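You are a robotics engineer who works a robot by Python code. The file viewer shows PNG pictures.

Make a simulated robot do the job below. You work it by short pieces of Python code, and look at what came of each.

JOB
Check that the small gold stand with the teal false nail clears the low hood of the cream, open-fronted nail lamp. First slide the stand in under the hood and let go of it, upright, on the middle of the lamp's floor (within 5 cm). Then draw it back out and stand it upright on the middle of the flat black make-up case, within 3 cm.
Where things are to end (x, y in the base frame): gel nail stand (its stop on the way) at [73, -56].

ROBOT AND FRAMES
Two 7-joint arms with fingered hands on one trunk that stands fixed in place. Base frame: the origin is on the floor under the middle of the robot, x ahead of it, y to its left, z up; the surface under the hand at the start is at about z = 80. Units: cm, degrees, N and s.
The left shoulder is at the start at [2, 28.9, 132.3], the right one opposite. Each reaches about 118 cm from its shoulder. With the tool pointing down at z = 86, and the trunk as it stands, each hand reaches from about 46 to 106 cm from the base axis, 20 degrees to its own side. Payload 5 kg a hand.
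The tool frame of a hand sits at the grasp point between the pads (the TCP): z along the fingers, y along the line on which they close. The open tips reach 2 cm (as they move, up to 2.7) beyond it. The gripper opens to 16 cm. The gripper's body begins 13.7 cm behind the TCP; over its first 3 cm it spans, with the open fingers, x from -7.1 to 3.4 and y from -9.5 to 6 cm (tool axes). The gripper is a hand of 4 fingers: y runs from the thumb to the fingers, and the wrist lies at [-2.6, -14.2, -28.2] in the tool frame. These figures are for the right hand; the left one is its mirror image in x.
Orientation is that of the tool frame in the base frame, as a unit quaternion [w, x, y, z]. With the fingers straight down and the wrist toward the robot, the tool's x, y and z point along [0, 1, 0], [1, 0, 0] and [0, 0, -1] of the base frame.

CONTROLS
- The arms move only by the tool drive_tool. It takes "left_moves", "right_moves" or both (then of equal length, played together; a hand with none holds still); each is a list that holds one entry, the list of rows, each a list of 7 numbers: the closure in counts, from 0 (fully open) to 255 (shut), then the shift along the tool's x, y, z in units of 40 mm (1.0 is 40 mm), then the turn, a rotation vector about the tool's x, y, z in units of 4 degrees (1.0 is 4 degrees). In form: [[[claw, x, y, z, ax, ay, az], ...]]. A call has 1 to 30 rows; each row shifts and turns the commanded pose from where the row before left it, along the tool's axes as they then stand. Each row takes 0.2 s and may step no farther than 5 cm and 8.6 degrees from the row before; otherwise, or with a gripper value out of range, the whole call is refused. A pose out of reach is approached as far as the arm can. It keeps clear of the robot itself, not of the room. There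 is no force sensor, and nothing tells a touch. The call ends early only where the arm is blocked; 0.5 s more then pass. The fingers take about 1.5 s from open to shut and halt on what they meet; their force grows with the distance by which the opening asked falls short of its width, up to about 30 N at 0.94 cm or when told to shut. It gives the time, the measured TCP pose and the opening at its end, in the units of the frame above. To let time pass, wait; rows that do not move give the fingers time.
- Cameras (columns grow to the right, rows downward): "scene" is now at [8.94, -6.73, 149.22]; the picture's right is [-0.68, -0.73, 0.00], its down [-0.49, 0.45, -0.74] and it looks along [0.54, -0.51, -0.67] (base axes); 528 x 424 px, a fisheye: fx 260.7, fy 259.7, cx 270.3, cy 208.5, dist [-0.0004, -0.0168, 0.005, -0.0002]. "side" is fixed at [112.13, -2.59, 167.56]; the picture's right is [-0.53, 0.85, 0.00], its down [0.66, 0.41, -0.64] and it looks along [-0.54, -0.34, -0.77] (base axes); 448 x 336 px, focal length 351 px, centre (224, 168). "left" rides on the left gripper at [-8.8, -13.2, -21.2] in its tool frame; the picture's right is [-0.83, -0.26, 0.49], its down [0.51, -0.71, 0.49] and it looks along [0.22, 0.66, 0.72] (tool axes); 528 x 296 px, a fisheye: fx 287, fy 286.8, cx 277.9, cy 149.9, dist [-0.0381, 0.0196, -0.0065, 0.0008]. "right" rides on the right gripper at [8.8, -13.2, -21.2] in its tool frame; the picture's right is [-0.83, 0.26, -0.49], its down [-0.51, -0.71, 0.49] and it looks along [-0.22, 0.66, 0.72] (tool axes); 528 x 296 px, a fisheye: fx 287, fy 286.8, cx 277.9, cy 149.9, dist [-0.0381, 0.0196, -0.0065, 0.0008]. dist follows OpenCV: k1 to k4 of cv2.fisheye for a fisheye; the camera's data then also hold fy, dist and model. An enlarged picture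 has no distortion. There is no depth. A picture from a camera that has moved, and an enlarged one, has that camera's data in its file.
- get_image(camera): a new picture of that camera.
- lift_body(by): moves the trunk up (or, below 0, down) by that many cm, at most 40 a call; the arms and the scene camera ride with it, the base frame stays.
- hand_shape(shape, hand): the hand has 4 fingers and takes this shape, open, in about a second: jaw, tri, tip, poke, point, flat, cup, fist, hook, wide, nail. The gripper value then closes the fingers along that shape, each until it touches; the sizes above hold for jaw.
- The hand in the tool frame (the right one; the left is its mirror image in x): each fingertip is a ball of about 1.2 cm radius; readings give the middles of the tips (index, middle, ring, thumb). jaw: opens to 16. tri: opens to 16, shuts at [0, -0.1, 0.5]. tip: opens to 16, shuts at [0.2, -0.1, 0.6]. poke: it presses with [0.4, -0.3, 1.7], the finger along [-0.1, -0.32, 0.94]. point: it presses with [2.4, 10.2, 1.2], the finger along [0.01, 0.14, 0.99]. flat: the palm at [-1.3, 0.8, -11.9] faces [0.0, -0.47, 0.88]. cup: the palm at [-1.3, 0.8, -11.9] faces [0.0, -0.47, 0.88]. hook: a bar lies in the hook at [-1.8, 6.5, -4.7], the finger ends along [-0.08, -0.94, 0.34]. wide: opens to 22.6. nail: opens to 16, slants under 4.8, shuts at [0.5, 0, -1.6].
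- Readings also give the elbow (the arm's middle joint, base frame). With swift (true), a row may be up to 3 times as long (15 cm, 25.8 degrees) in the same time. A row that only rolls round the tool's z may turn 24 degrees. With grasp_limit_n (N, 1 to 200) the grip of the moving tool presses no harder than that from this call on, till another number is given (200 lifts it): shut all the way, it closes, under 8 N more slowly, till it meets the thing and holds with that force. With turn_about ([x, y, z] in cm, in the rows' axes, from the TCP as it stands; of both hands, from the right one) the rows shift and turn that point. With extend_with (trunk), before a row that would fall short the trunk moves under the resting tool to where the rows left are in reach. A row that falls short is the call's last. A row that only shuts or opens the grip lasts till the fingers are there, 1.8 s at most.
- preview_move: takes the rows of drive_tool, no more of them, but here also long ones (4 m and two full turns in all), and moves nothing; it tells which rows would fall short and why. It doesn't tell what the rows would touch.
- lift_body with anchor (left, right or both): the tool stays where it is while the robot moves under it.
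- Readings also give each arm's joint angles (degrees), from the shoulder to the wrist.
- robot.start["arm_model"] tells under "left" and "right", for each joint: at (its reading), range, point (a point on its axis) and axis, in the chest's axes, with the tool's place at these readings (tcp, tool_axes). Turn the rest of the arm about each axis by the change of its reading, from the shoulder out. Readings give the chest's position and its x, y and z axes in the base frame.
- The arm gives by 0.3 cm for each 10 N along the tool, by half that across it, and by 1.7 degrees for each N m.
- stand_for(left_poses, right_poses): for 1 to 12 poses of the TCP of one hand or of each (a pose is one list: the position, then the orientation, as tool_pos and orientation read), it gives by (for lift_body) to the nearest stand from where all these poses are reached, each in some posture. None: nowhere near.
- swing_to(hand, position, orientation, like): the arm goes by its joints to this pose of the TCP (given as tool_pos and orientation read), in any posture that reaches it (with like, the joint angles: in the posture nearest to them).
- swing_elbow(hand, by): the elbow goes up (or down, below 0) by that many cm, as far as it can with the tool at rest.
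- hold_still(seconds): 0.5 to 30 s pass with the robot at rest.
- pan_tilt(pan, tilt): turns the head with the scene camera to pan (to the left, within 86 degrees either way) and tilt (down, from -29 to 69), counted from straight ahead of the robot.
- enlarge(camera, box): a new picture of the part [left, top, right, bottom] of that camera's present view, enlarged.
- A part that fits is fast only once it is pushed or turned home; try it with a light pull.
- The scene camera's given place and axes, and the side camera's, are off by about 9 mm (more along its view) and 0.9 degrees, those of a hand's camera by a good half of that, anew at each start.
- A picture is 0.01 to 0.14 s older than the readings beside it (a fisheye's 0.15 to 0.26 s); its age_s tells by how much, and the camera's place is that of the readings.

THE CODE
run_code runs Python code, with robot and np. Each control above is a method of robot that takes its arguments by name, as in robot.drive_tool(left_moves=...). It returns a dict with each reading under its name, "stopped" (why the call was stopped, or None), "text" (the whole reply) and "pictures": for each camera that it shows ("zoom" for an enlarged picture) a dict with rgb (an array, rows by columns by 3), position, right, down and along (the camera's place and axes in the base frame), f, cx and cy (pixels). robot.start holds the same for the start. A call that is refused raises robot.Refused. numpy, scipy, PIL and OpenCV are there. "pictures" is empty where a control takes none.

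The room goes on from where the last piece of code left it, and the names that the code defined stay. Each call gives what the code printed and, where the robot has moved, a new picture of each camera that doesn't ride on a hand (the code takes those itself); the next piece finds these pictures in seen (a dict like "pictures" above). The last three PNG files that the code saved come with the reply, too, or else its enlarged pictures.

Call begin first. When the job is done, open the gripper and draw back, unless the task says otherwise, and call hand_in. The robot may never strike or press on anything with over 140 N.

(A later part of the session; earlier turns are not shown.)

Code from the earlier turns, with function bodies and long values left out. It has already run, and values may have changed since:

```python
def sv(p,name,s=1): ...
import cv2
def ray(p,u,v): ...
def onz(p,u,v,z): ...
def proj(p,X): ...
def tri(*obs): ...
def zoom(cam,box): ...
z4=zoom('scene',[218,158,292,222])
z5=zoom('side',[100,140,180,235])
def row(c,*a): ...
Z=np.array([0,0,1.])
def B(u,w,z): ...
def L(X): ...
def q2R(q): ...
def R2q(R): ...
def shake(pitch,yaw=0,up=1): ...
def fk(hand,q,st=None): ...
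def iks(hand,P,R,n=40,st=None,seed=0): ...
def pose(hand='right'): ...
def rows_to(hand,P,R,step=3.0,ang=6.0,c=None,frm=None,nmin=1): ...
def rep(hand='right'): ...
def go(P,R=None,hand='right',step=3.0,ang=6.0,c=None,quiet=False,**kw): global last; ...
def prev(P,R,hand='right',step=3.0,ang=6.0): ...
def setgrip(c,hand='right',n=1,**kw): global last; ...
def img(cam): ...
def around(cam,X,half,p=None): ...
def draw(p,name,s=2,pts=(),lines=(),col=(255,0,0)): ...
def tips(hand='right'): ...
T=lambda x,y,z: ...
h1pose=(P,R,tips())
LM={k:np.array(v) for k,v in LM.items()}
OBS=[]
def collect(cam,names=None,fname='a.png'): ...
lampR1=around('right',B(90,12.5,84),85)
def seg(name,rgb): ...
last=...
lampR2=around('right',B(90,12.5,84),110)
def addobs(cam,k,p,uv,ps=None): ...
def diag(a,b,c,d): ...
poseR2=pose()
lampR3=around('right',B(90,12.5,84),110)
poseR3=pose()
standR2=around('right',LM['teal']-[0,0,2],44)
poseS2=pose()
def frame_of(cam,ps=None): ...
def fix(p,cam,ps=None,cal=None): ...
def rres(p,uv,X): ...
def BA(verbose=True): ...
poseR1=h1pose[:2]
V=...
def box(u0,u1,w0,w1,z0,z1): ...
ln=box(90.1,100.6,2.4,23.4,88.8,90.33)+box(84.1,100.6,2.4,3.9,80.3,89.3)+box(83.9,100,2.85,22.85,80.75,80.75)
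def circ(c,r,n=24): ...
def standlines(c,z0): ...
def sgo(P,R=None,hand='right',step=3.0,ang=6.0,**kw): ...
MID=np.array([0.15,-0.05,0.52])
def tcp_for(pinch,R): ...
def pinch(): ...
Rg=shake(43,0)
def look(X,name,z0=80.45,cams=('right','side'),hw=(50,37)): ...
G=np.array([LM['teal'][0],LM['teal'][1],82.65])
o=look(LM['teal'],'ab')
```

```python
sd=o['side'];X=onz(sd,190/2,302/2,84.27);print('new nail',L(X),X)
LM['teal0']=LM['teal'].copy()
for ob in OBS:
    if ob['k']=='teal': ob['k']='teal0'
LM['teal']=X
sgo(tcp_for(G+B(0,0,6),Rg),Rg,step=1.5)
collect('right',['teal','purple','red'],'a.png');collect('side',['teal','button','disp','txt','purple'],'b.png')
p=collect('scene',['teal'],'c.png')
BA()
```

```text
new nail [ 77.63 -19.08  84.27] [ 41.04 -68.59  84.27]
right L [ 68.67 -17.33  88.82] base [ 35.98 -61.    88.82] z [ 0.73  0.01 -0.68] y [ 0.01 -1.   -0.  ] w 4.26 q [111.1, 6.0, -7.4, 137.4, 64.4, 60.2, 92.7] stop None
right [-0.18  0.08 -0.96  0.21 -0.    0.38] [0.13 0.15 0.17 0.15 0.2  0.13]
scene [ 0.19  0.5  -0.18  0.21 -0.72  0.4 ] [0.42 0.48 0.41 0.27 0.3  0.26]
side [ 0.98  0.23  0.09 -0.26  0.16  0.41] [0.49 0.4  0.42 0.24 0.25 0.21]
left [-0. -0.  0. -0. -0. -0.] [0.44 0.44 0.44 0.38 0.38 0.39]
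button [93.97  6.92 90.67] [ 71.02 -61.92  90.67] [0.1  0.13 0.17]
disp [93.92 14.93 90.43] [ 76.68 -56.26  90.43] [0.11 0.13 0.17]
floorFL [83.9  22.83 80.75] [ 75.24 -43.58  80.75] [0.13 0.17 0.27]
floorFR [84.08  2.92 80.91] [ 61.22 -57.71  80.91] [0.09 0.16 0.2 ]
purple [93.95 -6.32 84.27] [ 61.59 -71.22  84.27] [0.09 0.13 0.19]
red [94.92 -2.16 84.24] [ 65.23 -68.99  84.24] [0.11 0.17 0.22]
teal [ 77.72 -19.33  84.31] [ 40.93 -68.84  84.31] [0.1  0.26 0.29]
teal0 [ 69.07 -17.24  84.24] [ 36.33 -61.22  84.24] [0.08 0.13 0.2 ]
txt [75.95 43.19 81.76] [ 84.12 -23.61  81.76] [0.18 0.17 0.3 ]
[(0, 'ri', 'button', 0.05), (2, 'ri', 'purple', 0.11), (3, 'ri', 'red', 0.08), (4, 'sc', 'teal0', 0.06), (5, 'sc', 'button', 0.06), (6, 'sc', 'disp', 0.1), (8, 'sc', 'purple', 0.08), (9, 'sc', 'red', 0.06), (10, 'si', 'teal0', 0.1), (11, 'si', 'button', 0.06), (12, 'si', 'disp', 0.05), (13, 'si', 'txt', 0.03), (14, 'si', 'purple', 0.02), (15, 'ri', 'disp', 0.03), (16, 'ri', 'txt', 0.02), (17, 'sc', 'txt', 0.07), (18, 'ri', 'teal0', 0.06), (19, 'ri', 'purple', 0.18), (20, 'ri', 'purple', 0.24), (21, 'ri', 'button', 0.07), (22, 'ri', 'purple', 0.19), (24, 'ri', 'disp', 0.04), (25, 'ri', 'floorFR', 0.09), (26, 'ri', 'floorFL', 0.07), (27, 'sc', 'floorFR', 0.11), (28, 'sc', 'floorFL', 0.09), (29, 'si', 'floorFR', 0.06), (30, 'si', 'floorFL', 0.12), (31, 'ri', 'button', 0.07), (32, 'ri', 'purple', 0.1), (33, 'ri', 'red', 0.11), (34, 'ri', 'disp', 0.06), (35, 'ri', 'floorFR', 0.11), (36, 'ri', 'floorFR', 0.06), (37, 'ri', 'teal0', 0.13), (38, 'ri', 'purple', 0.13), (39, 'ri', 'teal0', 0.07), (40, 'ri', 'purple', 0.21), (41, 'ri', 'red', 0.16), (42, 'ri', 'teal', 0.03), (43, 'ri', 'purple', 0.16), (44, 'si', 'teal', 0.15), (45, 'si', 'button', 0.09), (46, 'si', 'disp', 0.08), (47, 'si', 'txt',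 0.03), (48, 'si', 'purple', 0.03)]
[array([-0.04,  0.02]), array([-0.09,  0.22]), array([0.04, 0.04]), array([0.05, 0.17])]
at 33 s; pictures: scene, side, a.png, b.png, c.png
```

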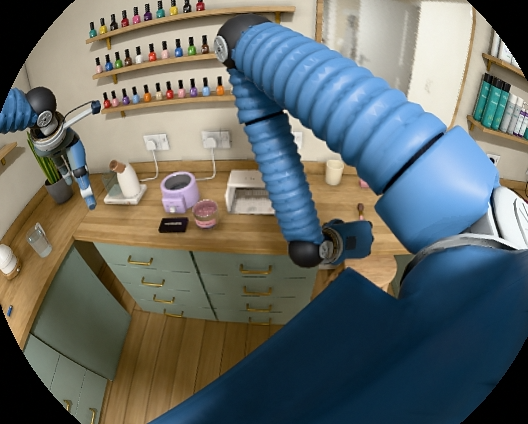

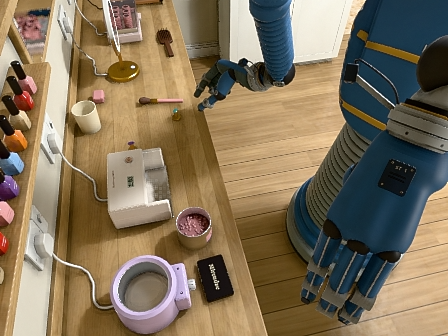

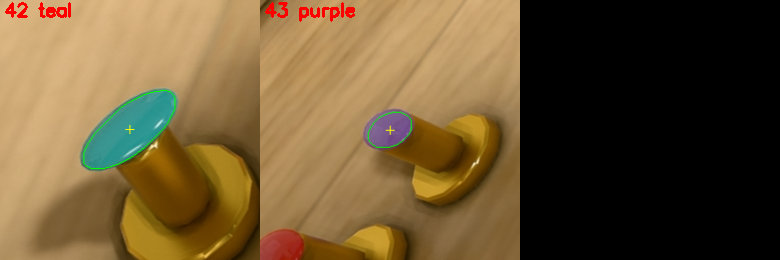

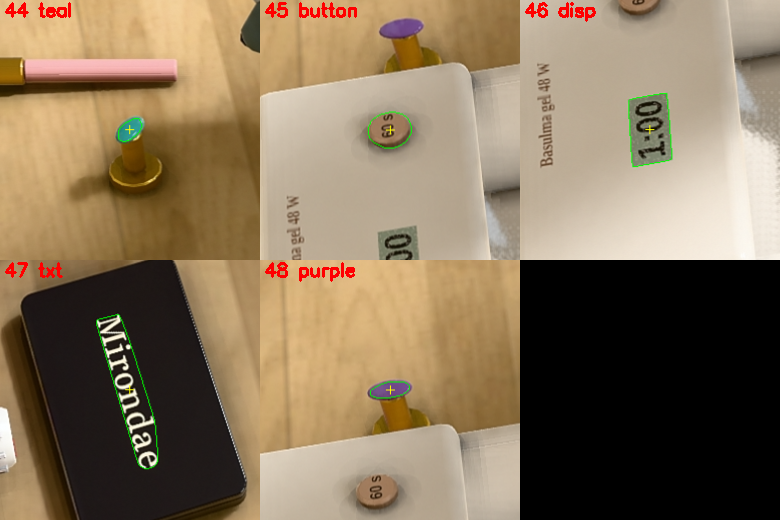

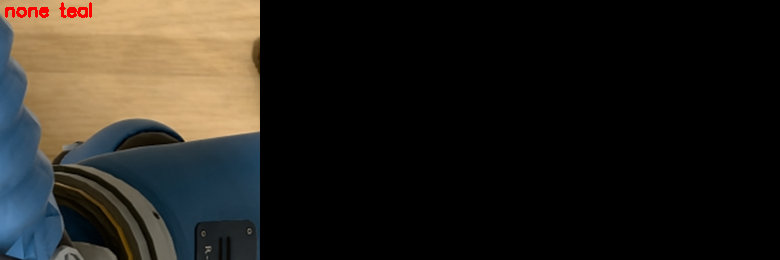

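```python
def nail_in(cam,X,hw=None):
    z=around(cam,X,hw or(50 if cam!='side' else 37));m=seg('teal',z['rgb']);cs,_=cv2.findContours(m,cv2.RETR_EXTERNAL,cv2.CHAIN_APPROX_NONE)
    if not cs: return None
    hl=cv2.convexHull(max(cs,key=cv2.contourArea));M=cv2.moments(hl)
    if M['m00']<100: return None
    return fix(z,cam),M['m10']/M['m00']+.5,M['m01']/M['m00']+.5
def nail_xy(cam,X,z=84.25):
    r=nail_in(cam,X);return None if r is None else onz(*r,z)
Rg=shake(43.5,0)
G=np.array([LM['teal'][0],LM['teal'][1],82.72])
for off in ((-3.5,0,5),(-2,0,2.6),(-1,0,1.3),(0,0,0)):
    sgo(tcp_for(G+B(*off),Rg),Rg,step=1.0,quiet=True)
    n=nail_xy('right',LM['teal']);print(off,'pinch',L(pinch()),'nail',None if n is None else L(n))
    if n is None or np.linalg.norm((n-G)[:2])>0.5: print('stand moved');break
o=look(LM['teal'],'ab',z0=80.5)
```

```text
(-3.5, 0, 5) pinch [ 74.07 -19.27  87.83] nail [ 77.79 -19.36  84.25]
(-2, 0, 2.6) pinch [ 75.81 -19.48  85.27] nail [ 77.56 -19.31  84.25]
(-1, 0, 1.3) pinch [ 76.79 -19.33  83.98] nail [ 77.6  -19.42  84.25]
(0, 0, 0) pinch [ 77.68 -19.34  82.76] nail [ 77.68 -19.29  84.25]
at 37 s; pictures: scene, side, a.png, b.png
```

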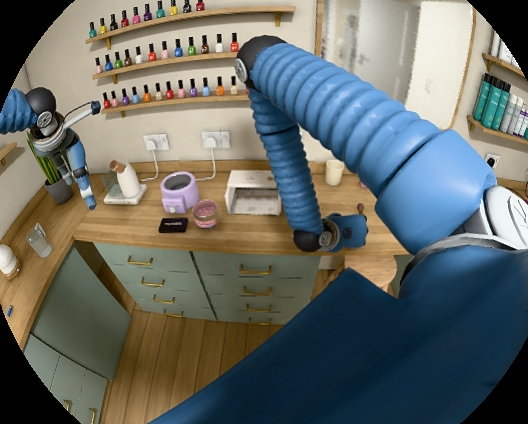

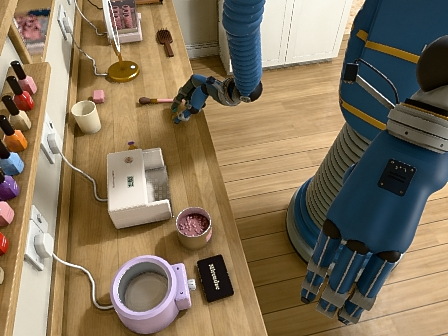

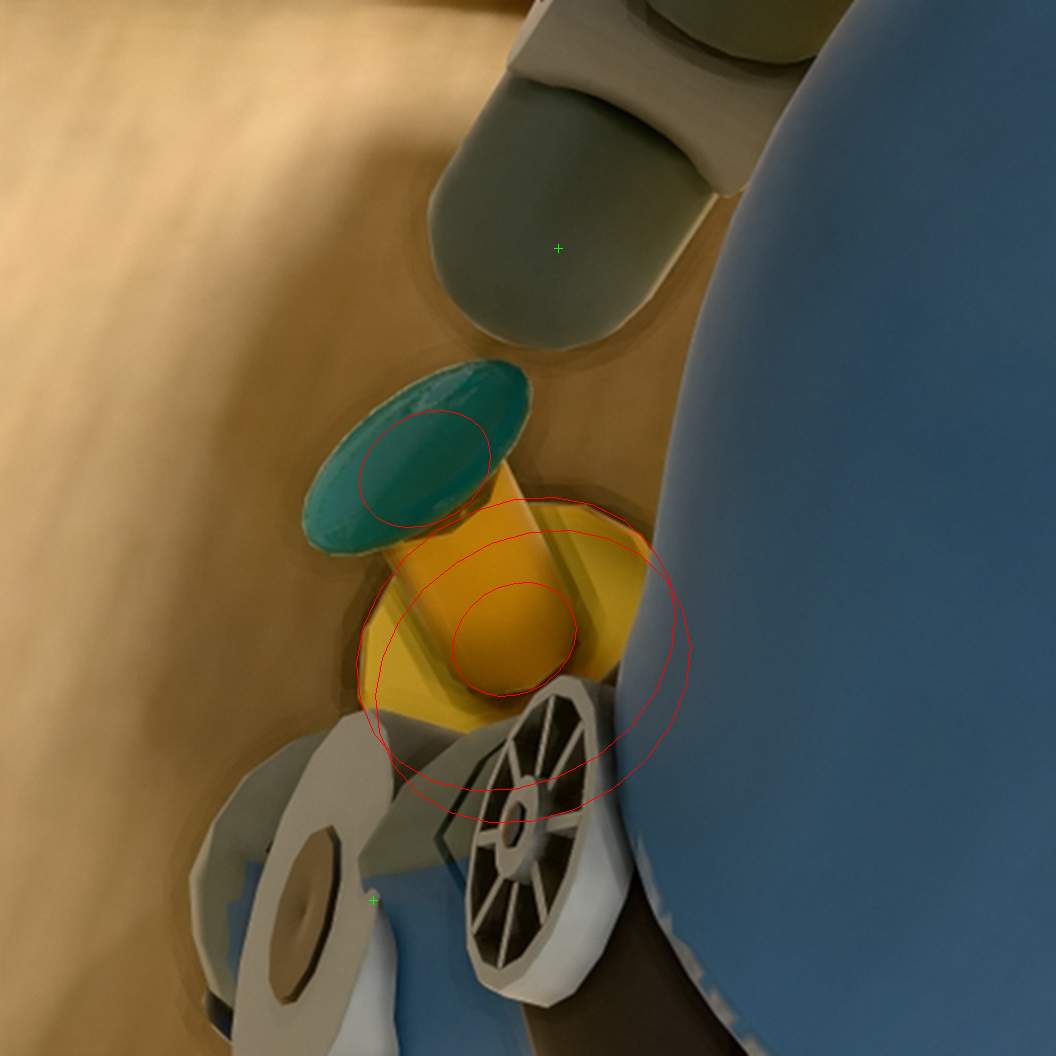

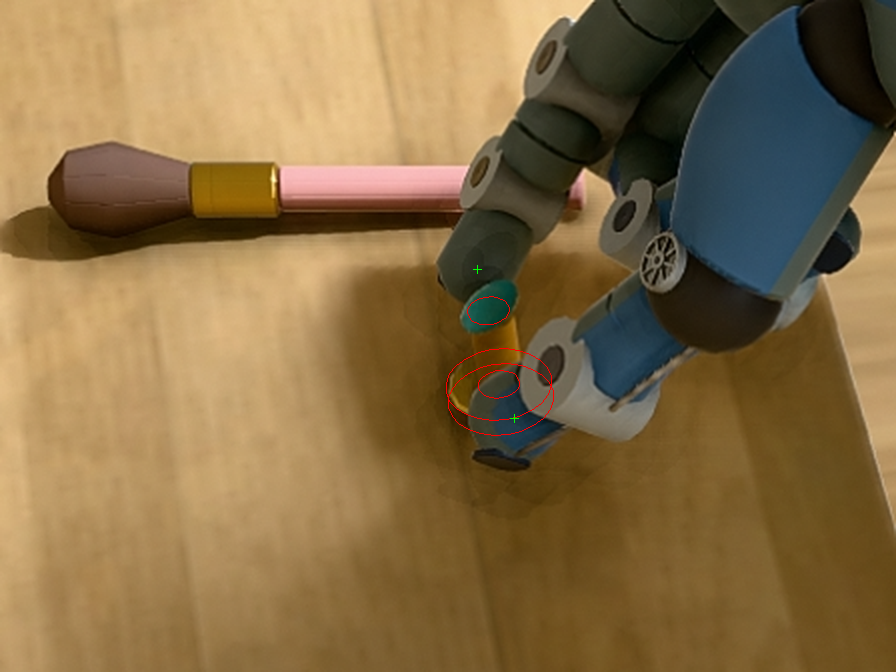

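```python
setgrip(205,grasp_limit_n=7);setgrip(222)
print('tips',[L(t) for t in (tips()[0],tips()[3])],'nail',L(nail_xy('right',LM['teal'])))
sv(around('right',G,50),'c.png',1.6)
setgrip(255,n=3)
print('tips',[L(t) for t in (tips()[0],tips()[3])],'nail',L(nail_xy('right',LM['teal'])))
o=look(LM['teal'],'ab',z0=80.5);rep()
```

```text
width 2.82 [[0.25, 2.84, 0.72], [-1.57, -0.6, -7.4], [-4.49, -1.08, -8.71], [-0.09, -2.85, 0.56]]
width 2.02 [[0.26, 2.19, 0.61], [-1.57, -0.6, -7.4], [-4.59, -1.04, -8.81], [-0.02, -2.28, 0.41]]
tips [array([ 77.77, -21.56,  82.81]), array([ 77.46, -17.09,  82.76])] nail [ 77.6  -19.43  84.25]
width 0.8 [[0.29, 1.54, 0.71], [-1.47, -0.55, -8.95], [-4.49, -0.93, -10.08], [0.02, -1.85, 0.52]]
tips [array([ 77.86, -20.92,  82.77]), array([ 77.56, -17.53,  82.71])] nail [ 77.62 -19.33  84.25]
right L [ 77.16 -19.37  83.05] base [ 40.5  -68.47  83.05] z [ 0.72 -0.   -0.69] y [-0.01 -1.   -0.  ] w 0.8 q [105.7, 11.4, -12.8, 123.5, 61.6, 54.2, 85.1] stop None
at 41 s; pictures: scene, side, c.png, a.png, b.png
```

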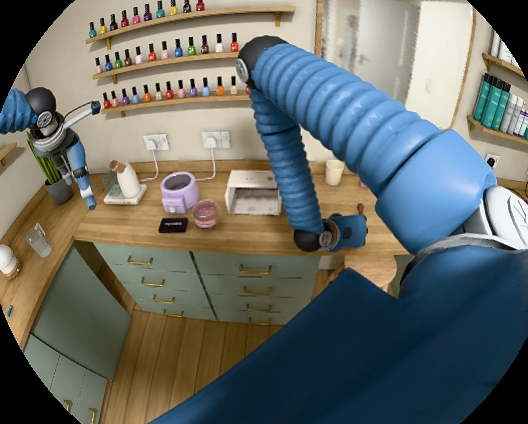

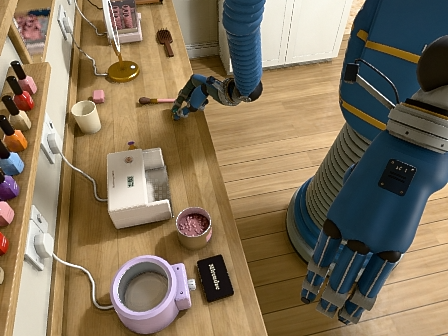

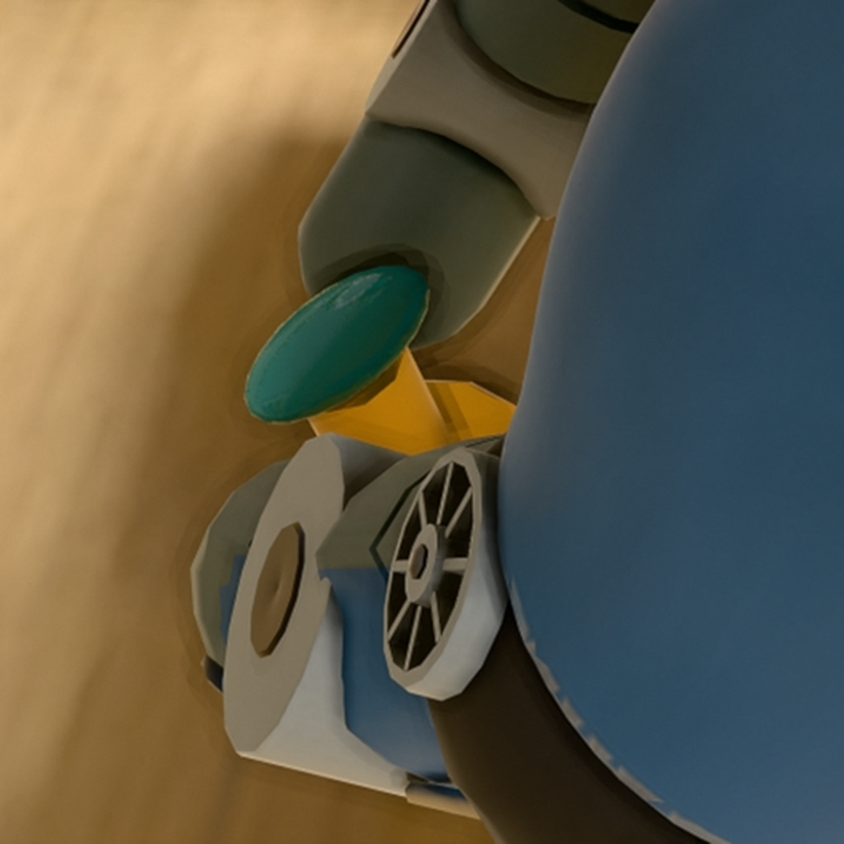

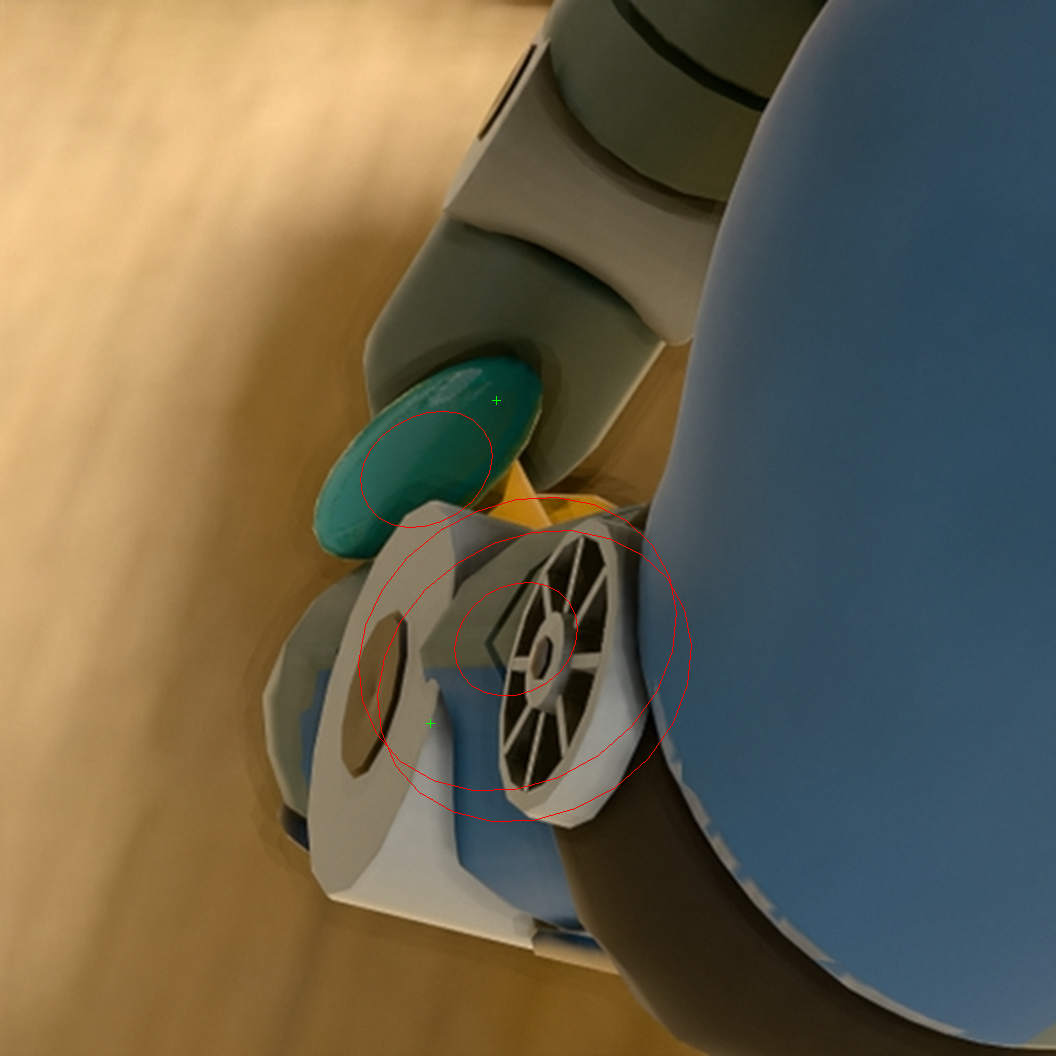

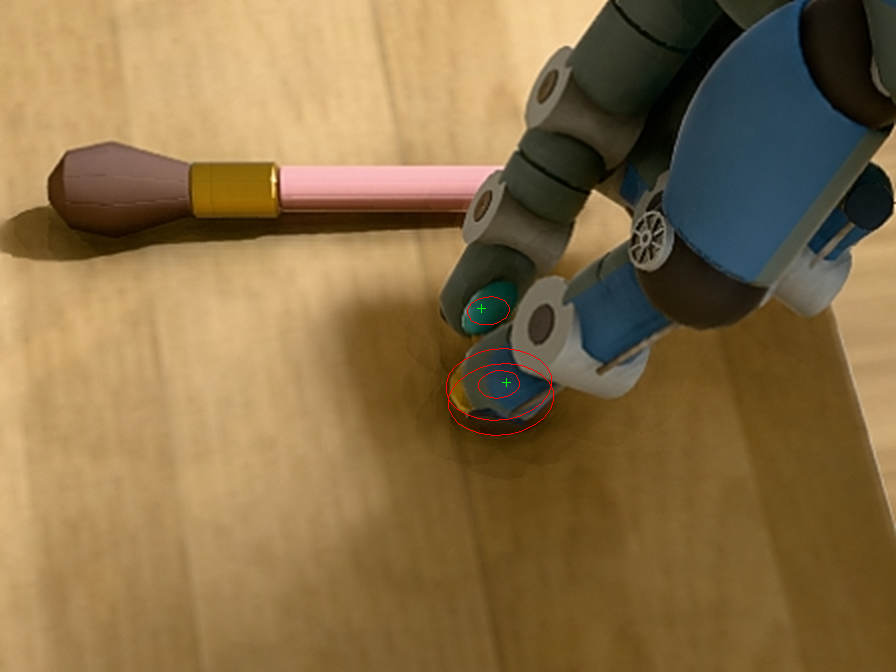

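```python
Pg,Rgm=pose();grasp_z=pinch()[2];print(grasp_z)
def nail_tool():
    # nail's image in the hand camera, as a point on the tool plane through the nominal nail
    P,R=pose();r=nail_in('right',P+R@NT)
    if r is None: return None
    o_,d=ray(*r);o_=R.T@(o_-P);d=R.T@d;return o_+d*((NT-o_)@d)
NT=Rgm.T@(np.array([*nail_xy('right',LM['teal'])])-Pg);print('nail in tool',NT)
sgo(Pg+[0,0,4],Rg,step=0.8)
print(nail_tool(),last['right_fingertips'])
o=look(pinch(),'ab',z0=80.5+pinch()[2]-grasp_z)
```

```text
82.79974268078112
nail in tool [ 1.19 -0.05 -0.49]
right L [ 77.2  -19.44  87.01] base [ 40.48 -68.55  87.01] z [ 0.72  0.   -0.69] y [ 0.01 -1.    0.  ] w 0.8 q [111.1, 10.8, -14.4, 127.7, 61.2, 54.0, 83.7] stop None
[ 1.14 -0.04 -0.52] [[0.29, 1.54, 0.71], [-1.53, -0.25, -9.17], [-4.51, -0.71, -10.38], [0.02, -1.85, 0.52]]
at 43 s; pictures: scene, side, a.png, b.png
```

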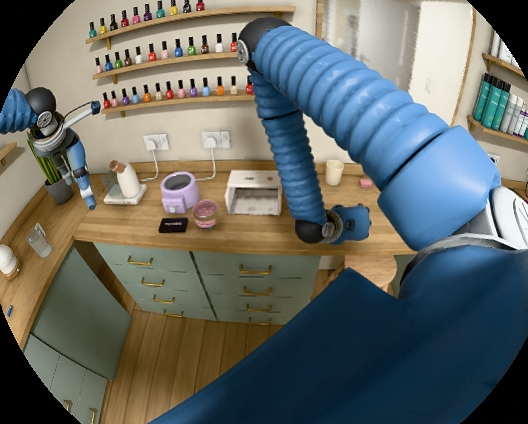

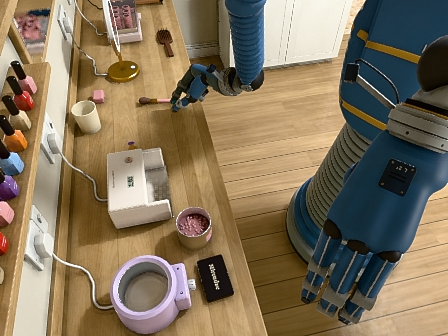

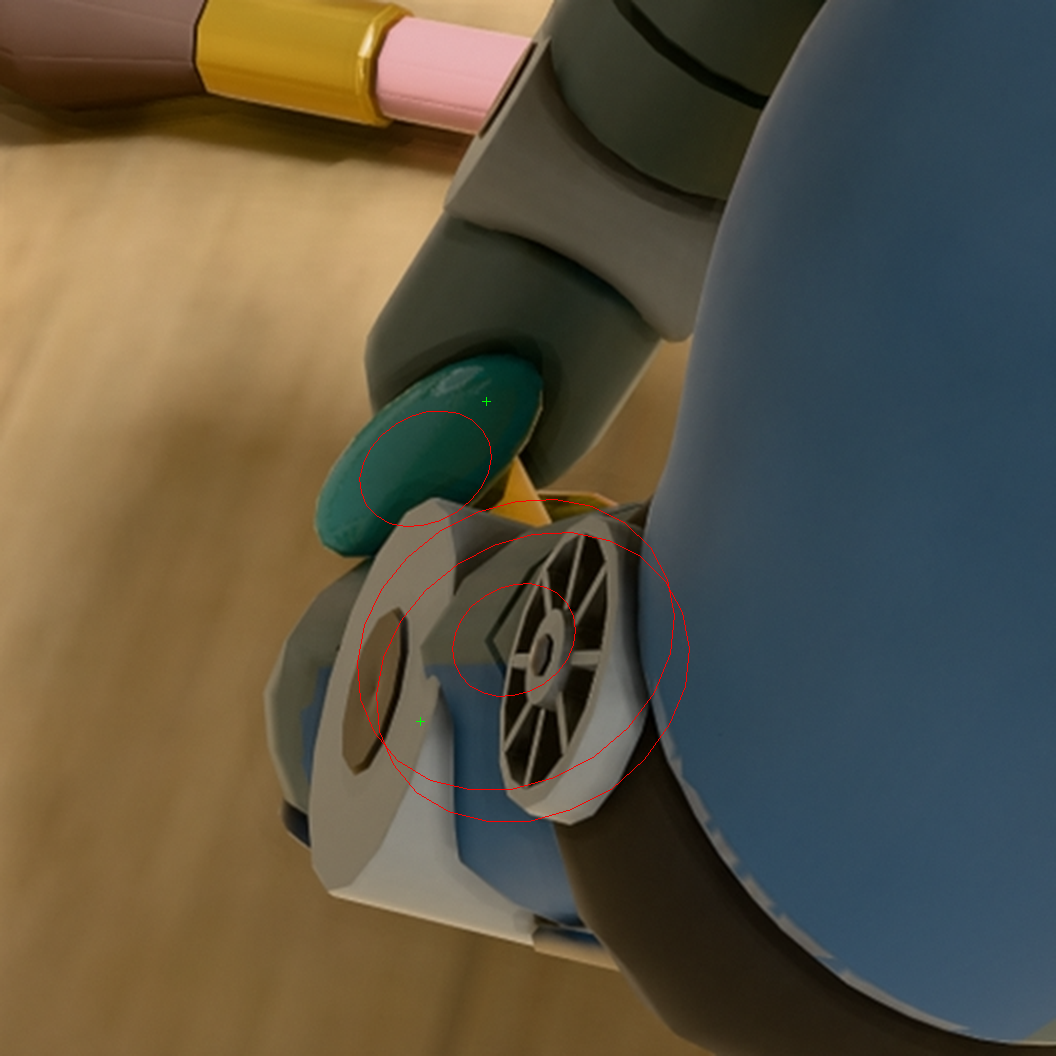

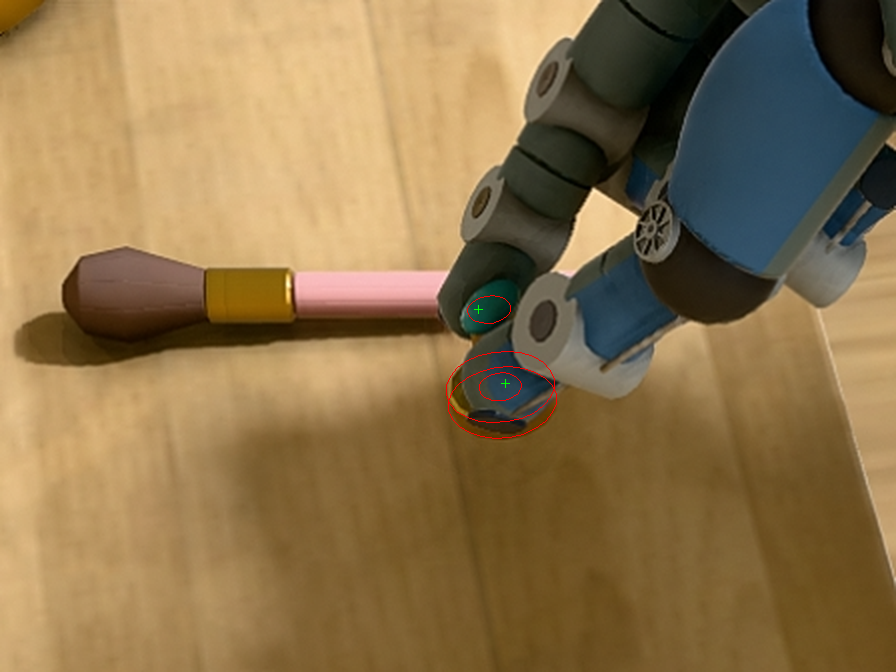

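```python
sgo(tcp_for(B(76,4,88),Rg),Rg,step=2.0)
last=robot.lift_body(by=-14,anchor='right');rep();print(last['chest position'],last['left_tool_pos'],L(last['right_elbow']))
sgo(tcp_for(B(78,12.7,86),Rg),Rg,step=2.0)
print(nail_tool())
prev(tcp_for(B(92.5,12.7,83),Rg),Rg)
p=collect('right',['button','disp','purple'],'a.png')
lampR4=around('right',B(87,12.5,84),100);poseR4=pose()
ln=box(89.85,100.4,2.6,23.2,88.9,90.43)+box(84.0,100,2.9,22.85,80.85,80.85)
draw(fix(lampR4,'right'),'b.png',2,[],ln)
```

```text
right L [75.66  4.12 88.35] base [ 56.15 -50.88  88.35] z [ 0.73 -0.   -0.69] y [-0. -1.  0.] w 0.79 q [113.7, -2.3, 3.5, 110.8, 96.4, 59.3, 57.7] stop None
right L [75.58  4.   88.29] base [ 56.01 -50.91  88.29] z [ 0.73  0.   -0.69] y [ 0. -1.  0.] w 0.79 q [132.1, -0.1, 5.5, 119.6, 101.4, 62.5, 47.1] stop None
[0.94, -0.15, 118.26] [79.91, -1.16, 99.74] [ 46.71   6.59 145.8 ]
right L [77.53 12.55 86.27] base [ 63.46 -46.28  86.27] z [ 0.72 -0.   -0.69] y [-0. -1.  0.] w 0.79 q [125.6, -2.2, 9.4, 105.6, 107.0, 67.5, 40.2] stop None
[ 1.23 -0.03 -0.49]
every row is in reach
right fingertips at the last pose, as now bent (base frame): [[73.2, -58.2, 83.1], [68.6, -50.9, 88.5], [66.9, -48.5, 87.2], [75.4, -55.6, 83.0]]
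at 50 s; pictures: scene, side, a.png, b.png
```

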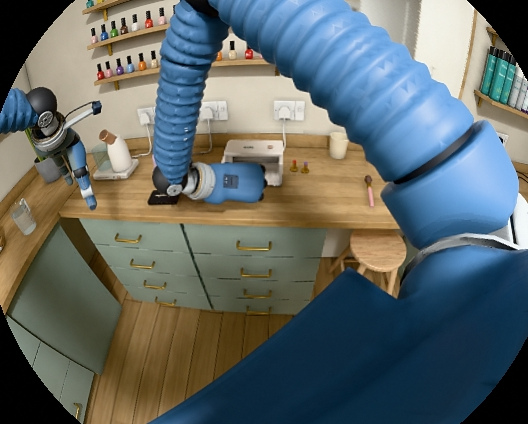

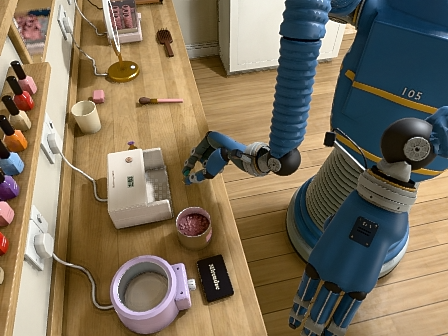

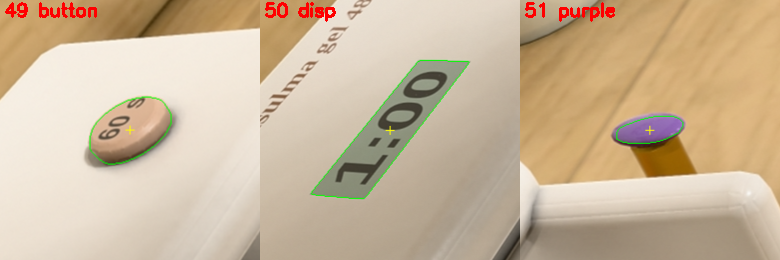

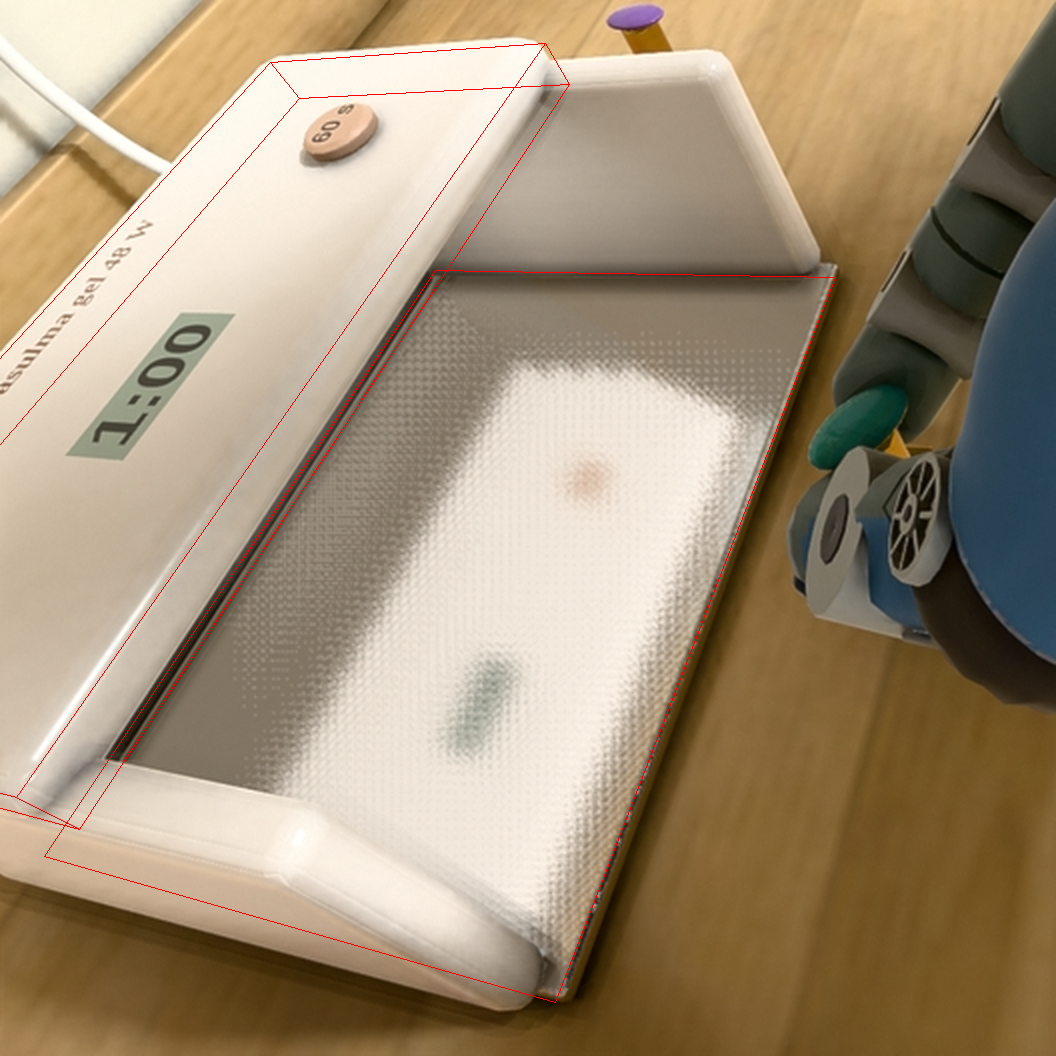

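```python
sgo(tcp_for(B(81,12.7,84.2),Rg),Rg,step=1.2,quiet=True)
sgo(tcp_for(B(88.5,12.7,83.8),Rg),Rg,step=1.0)
print('pinch',L(pinch()),nail_tool())
ln=box(89.85,100.4,2.6,23.2,88.9,90.43)+box(84.0,100,2.9,22.85,80.85,80.85)
a=fix(around('right',pinch()+B(-1,0,2),100),'right');draw(a,'a.png',2,[],ln)
b=fix(around('side',pinch()+B(-3,0,3),50),'side');draw(b,'b.png',2.2,[tips()[0],tips()[3]],ln)
c=around('scene',pinch()+B(-3,0,3),44);sv(c,'c.png',1.8)
```

```text
right L [88.12 12.6  83.83] base [ 70.94 -53.77  83.83] z [ 0.73 -0.   -0.68] y [-0. -1. -0.] w 0.79 q [119.1, 3.3, 5.0, 92.2, 103.6, 66.2, 31.4] stop None
pinch [88.6  12.65 83.58] [ 1.23  0.02 -0.52]
at 53 s; pictures: scene, side, a.png, b.png, c.png
```

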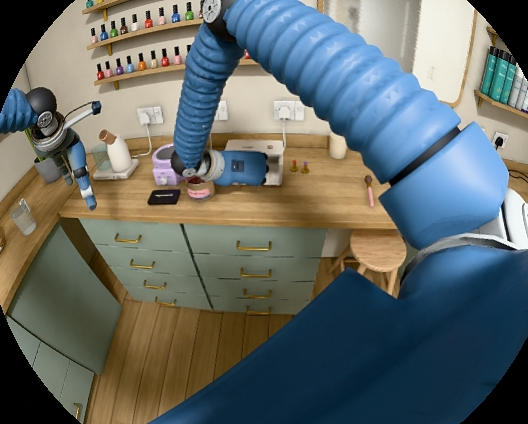

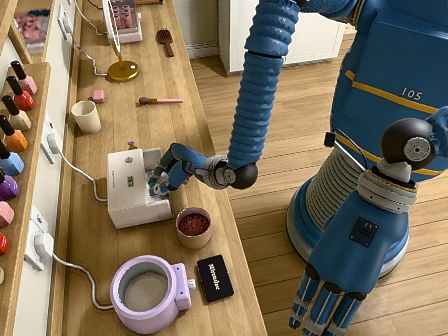

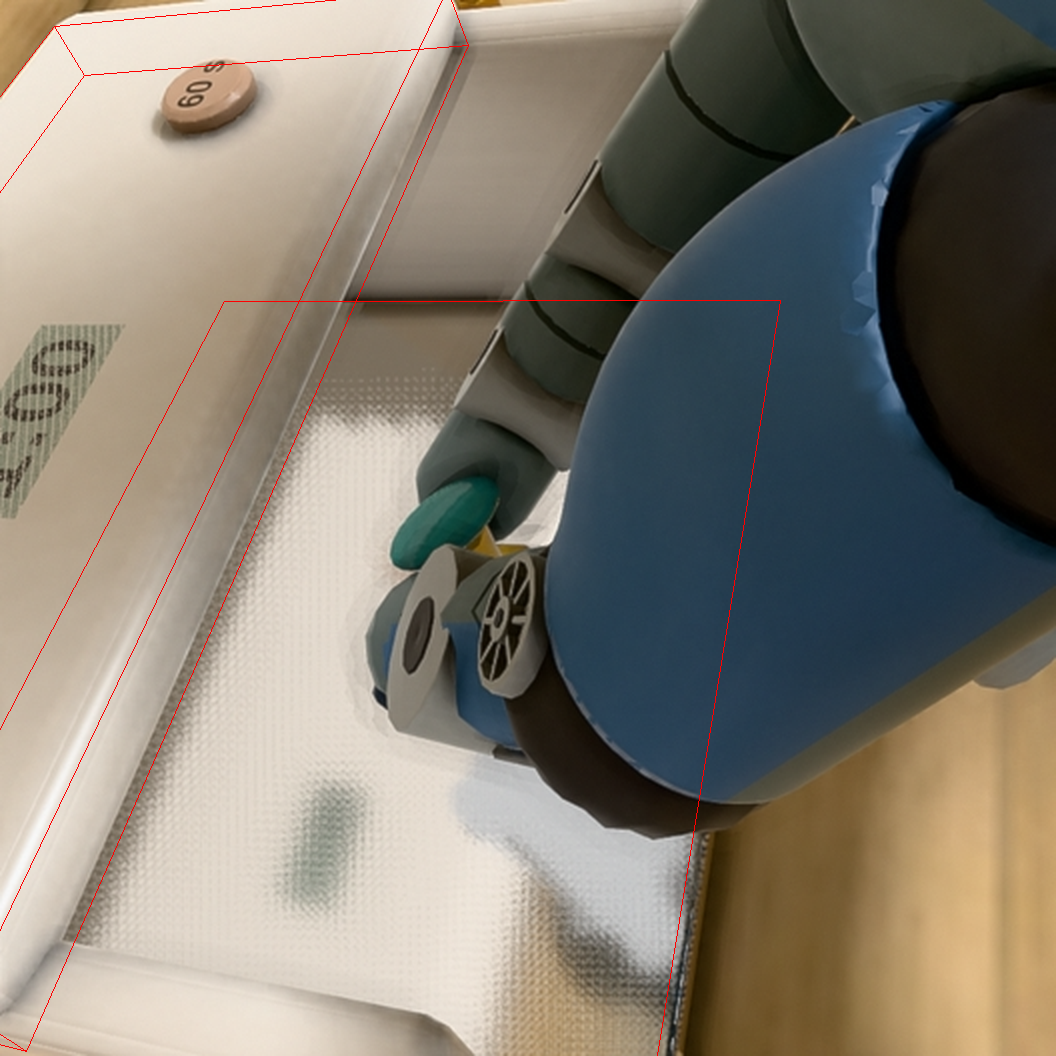

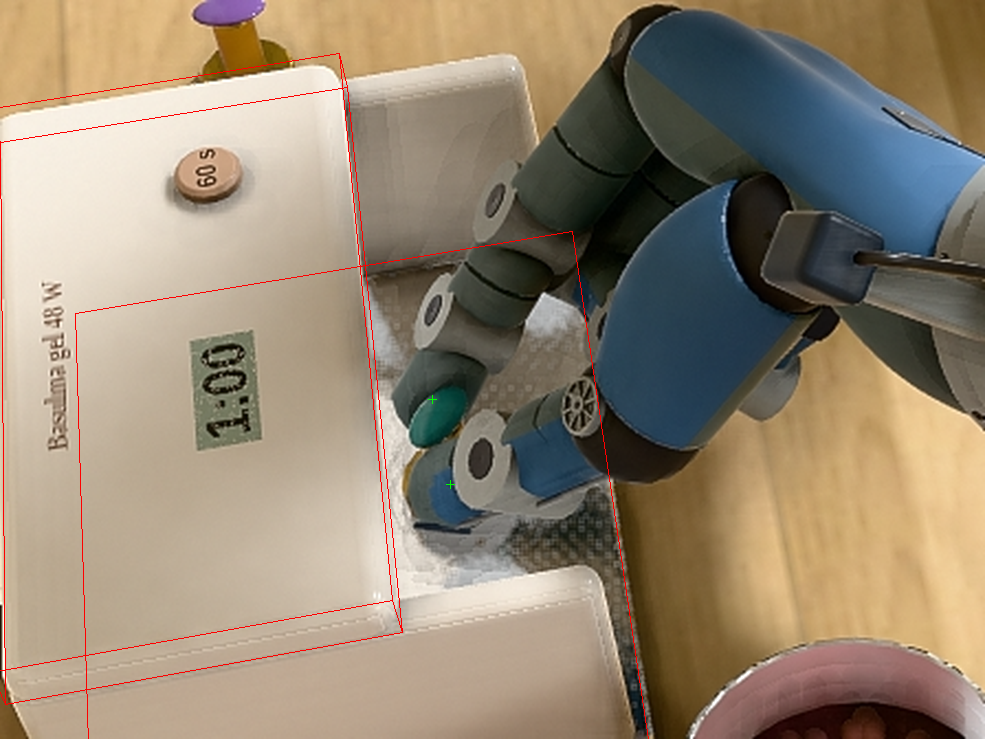

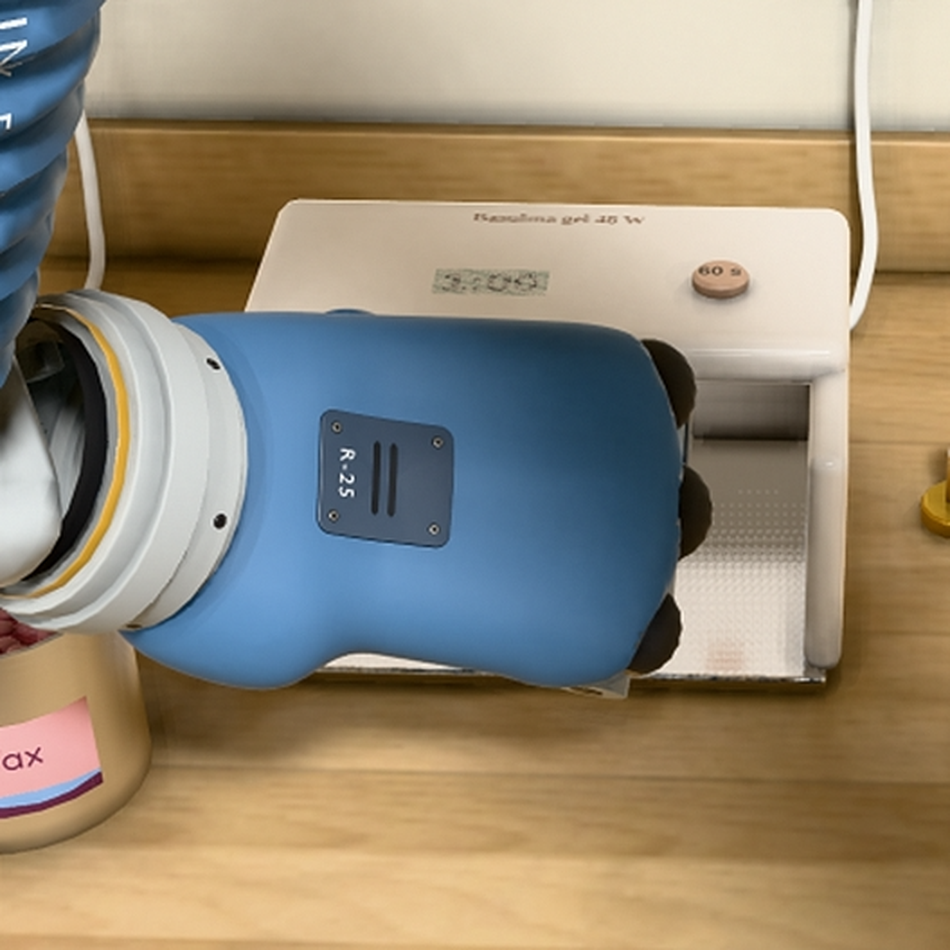

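```python
P,R=pose()
for k,(ua,ub) in {'idx PIP':((583,186),(495,200)),'idx DIP':((484,351),(434,308)),'th IP':((419,635),(479,459)),'th MCP':((500,618),(579,405))}.items():
    X,e=tri((a,ua[0]/2,ua[1]/2),(b,ub[0]/2.2,ub[1]/2.2));print(k,'tool',R.T@(X-P),'L',L(X),e)
for pu,pz in ((91.5,83.55),(91.5,83.15),(91.8,83.15)):
    Pt_=tcp_for(B(pu,12.7,pz),Rg);print(pu,pz,'hood edge in tool',Rg.T@(B(89.85,10,88.9)-Pt_))
for u,v in ((345,298),(65,940)):
    o_,d=ray(a,u/2,v/2);o_=L(o_);d=L(d);print(o_+d*(89-o_[2])/d[2],d[0]/d[2])
```

```text
idx PIP tool [ 2.58  4.11 -5.64] L [85.75  8.49 89.56] [0.24, 0.24]
idx DIP tool [ 2.    2.91 -1.7 ] L [88.24  9.69 86.44] [0.17, 0.17]
th IP tool [ 1.67 -3.39 -2.48] L [87.47 15.99 86.75] [0.11, 0.11]
th MCP tool [ 2.5  -5.29 -7.65] L [84.26 17.89 90.9 ] [0.15, 0.15]
91.5 83.55 hood edge in tool [ 2.89  2.65 -4.36]
91.5 83.15 hood edge in tool [ 3.19  2.65 -4.63]
91.8 83.15 hood edge in tool [ 2.98  2.65 -4.85]
[90.04 10.4  89.  ] -0.743277938438883
[89.94 21.91 89.  ] -0.7368162298238885
at 53 s; pictures: none, as the robot has not moved
```

```python
Rin=shake(42.3,0)
def lampcheck():
    out=[]
    for k in('button','disp'):
        z=around('side',LM[k],37);m=seg(k,z['rgb']);e=proj(fix(z,'side'),LM[k]);cs,_=cv2.findContours(m,cv2.RETR_EXTERNAL,cv2.CHAIN_APPROX_NONE);best=None
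        for cc in cs:
            M=cv2.moments(cv2.convexHull(cc))
            if M['m00']<120: continue
            ce=np.array([M['m10'],M['m01']])/M['m00']+.5
            if best is None or np.linalg.norm(ce-e)<np.linalg.norm(best-e): best=ce
        out.append(None if best is None else L(onz(fix(z,'side'),*best,LM[k][2])-LM[k])[:2])
    return out
print('lamp shift',lampcheck())
for u in (89.8,90.8,91.5):
    sgo(tcp_for(B(u,12.65,83.48),Rin),Rin,step=0.4,ang=1,quiet=True)
    P,R=pose();print('pinch',L(pinch()),'pitch',round(np.degrees(np.arcsin(-R[2,2])),1),'hood edge',R.T@(B(89.85,10,88.9)-P),'w',last['right_width'],'lamp shift',lampcheck())
a=fix(around('right',pinch()+B(-1,0,2),80),'right');draw(a,'a.png',2,[],ln)
b=fix(around('side',pinch()+B(-3,0,3),45),'side');draw(b,'b.png',2.2,[tips()[0],tips()[3]],[])
```

```text
lamp shift [array([-0.03,  0.09]), array([-0.06,  0.1 ])]
pinch [89.85 12.82 83.56] pitch 42.6 hood edge [ 4.07  2.78 -3.11] w 0.79 lamp shift [array([-0.05,  0.07]), array([-5.41,  1.11])]
pinch [90.83 12.52 83.48] pitch 42.0 hood edge [ 3.53  2.47 -3.82] w 0.79 lamp shift [array([-0.04,  0.08]), array([-0.05,  0.11])]
pinch [91.33 12.73 83.52] pitch 42.3 hood edge [ 3.12  2.68 -4.2 ] w 0.79 lamp shift [array([-0.04,  0.07]), array([-0.06,  0.1 ])]
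at 56 s; pictures: scene, side, a.png, b.png
```

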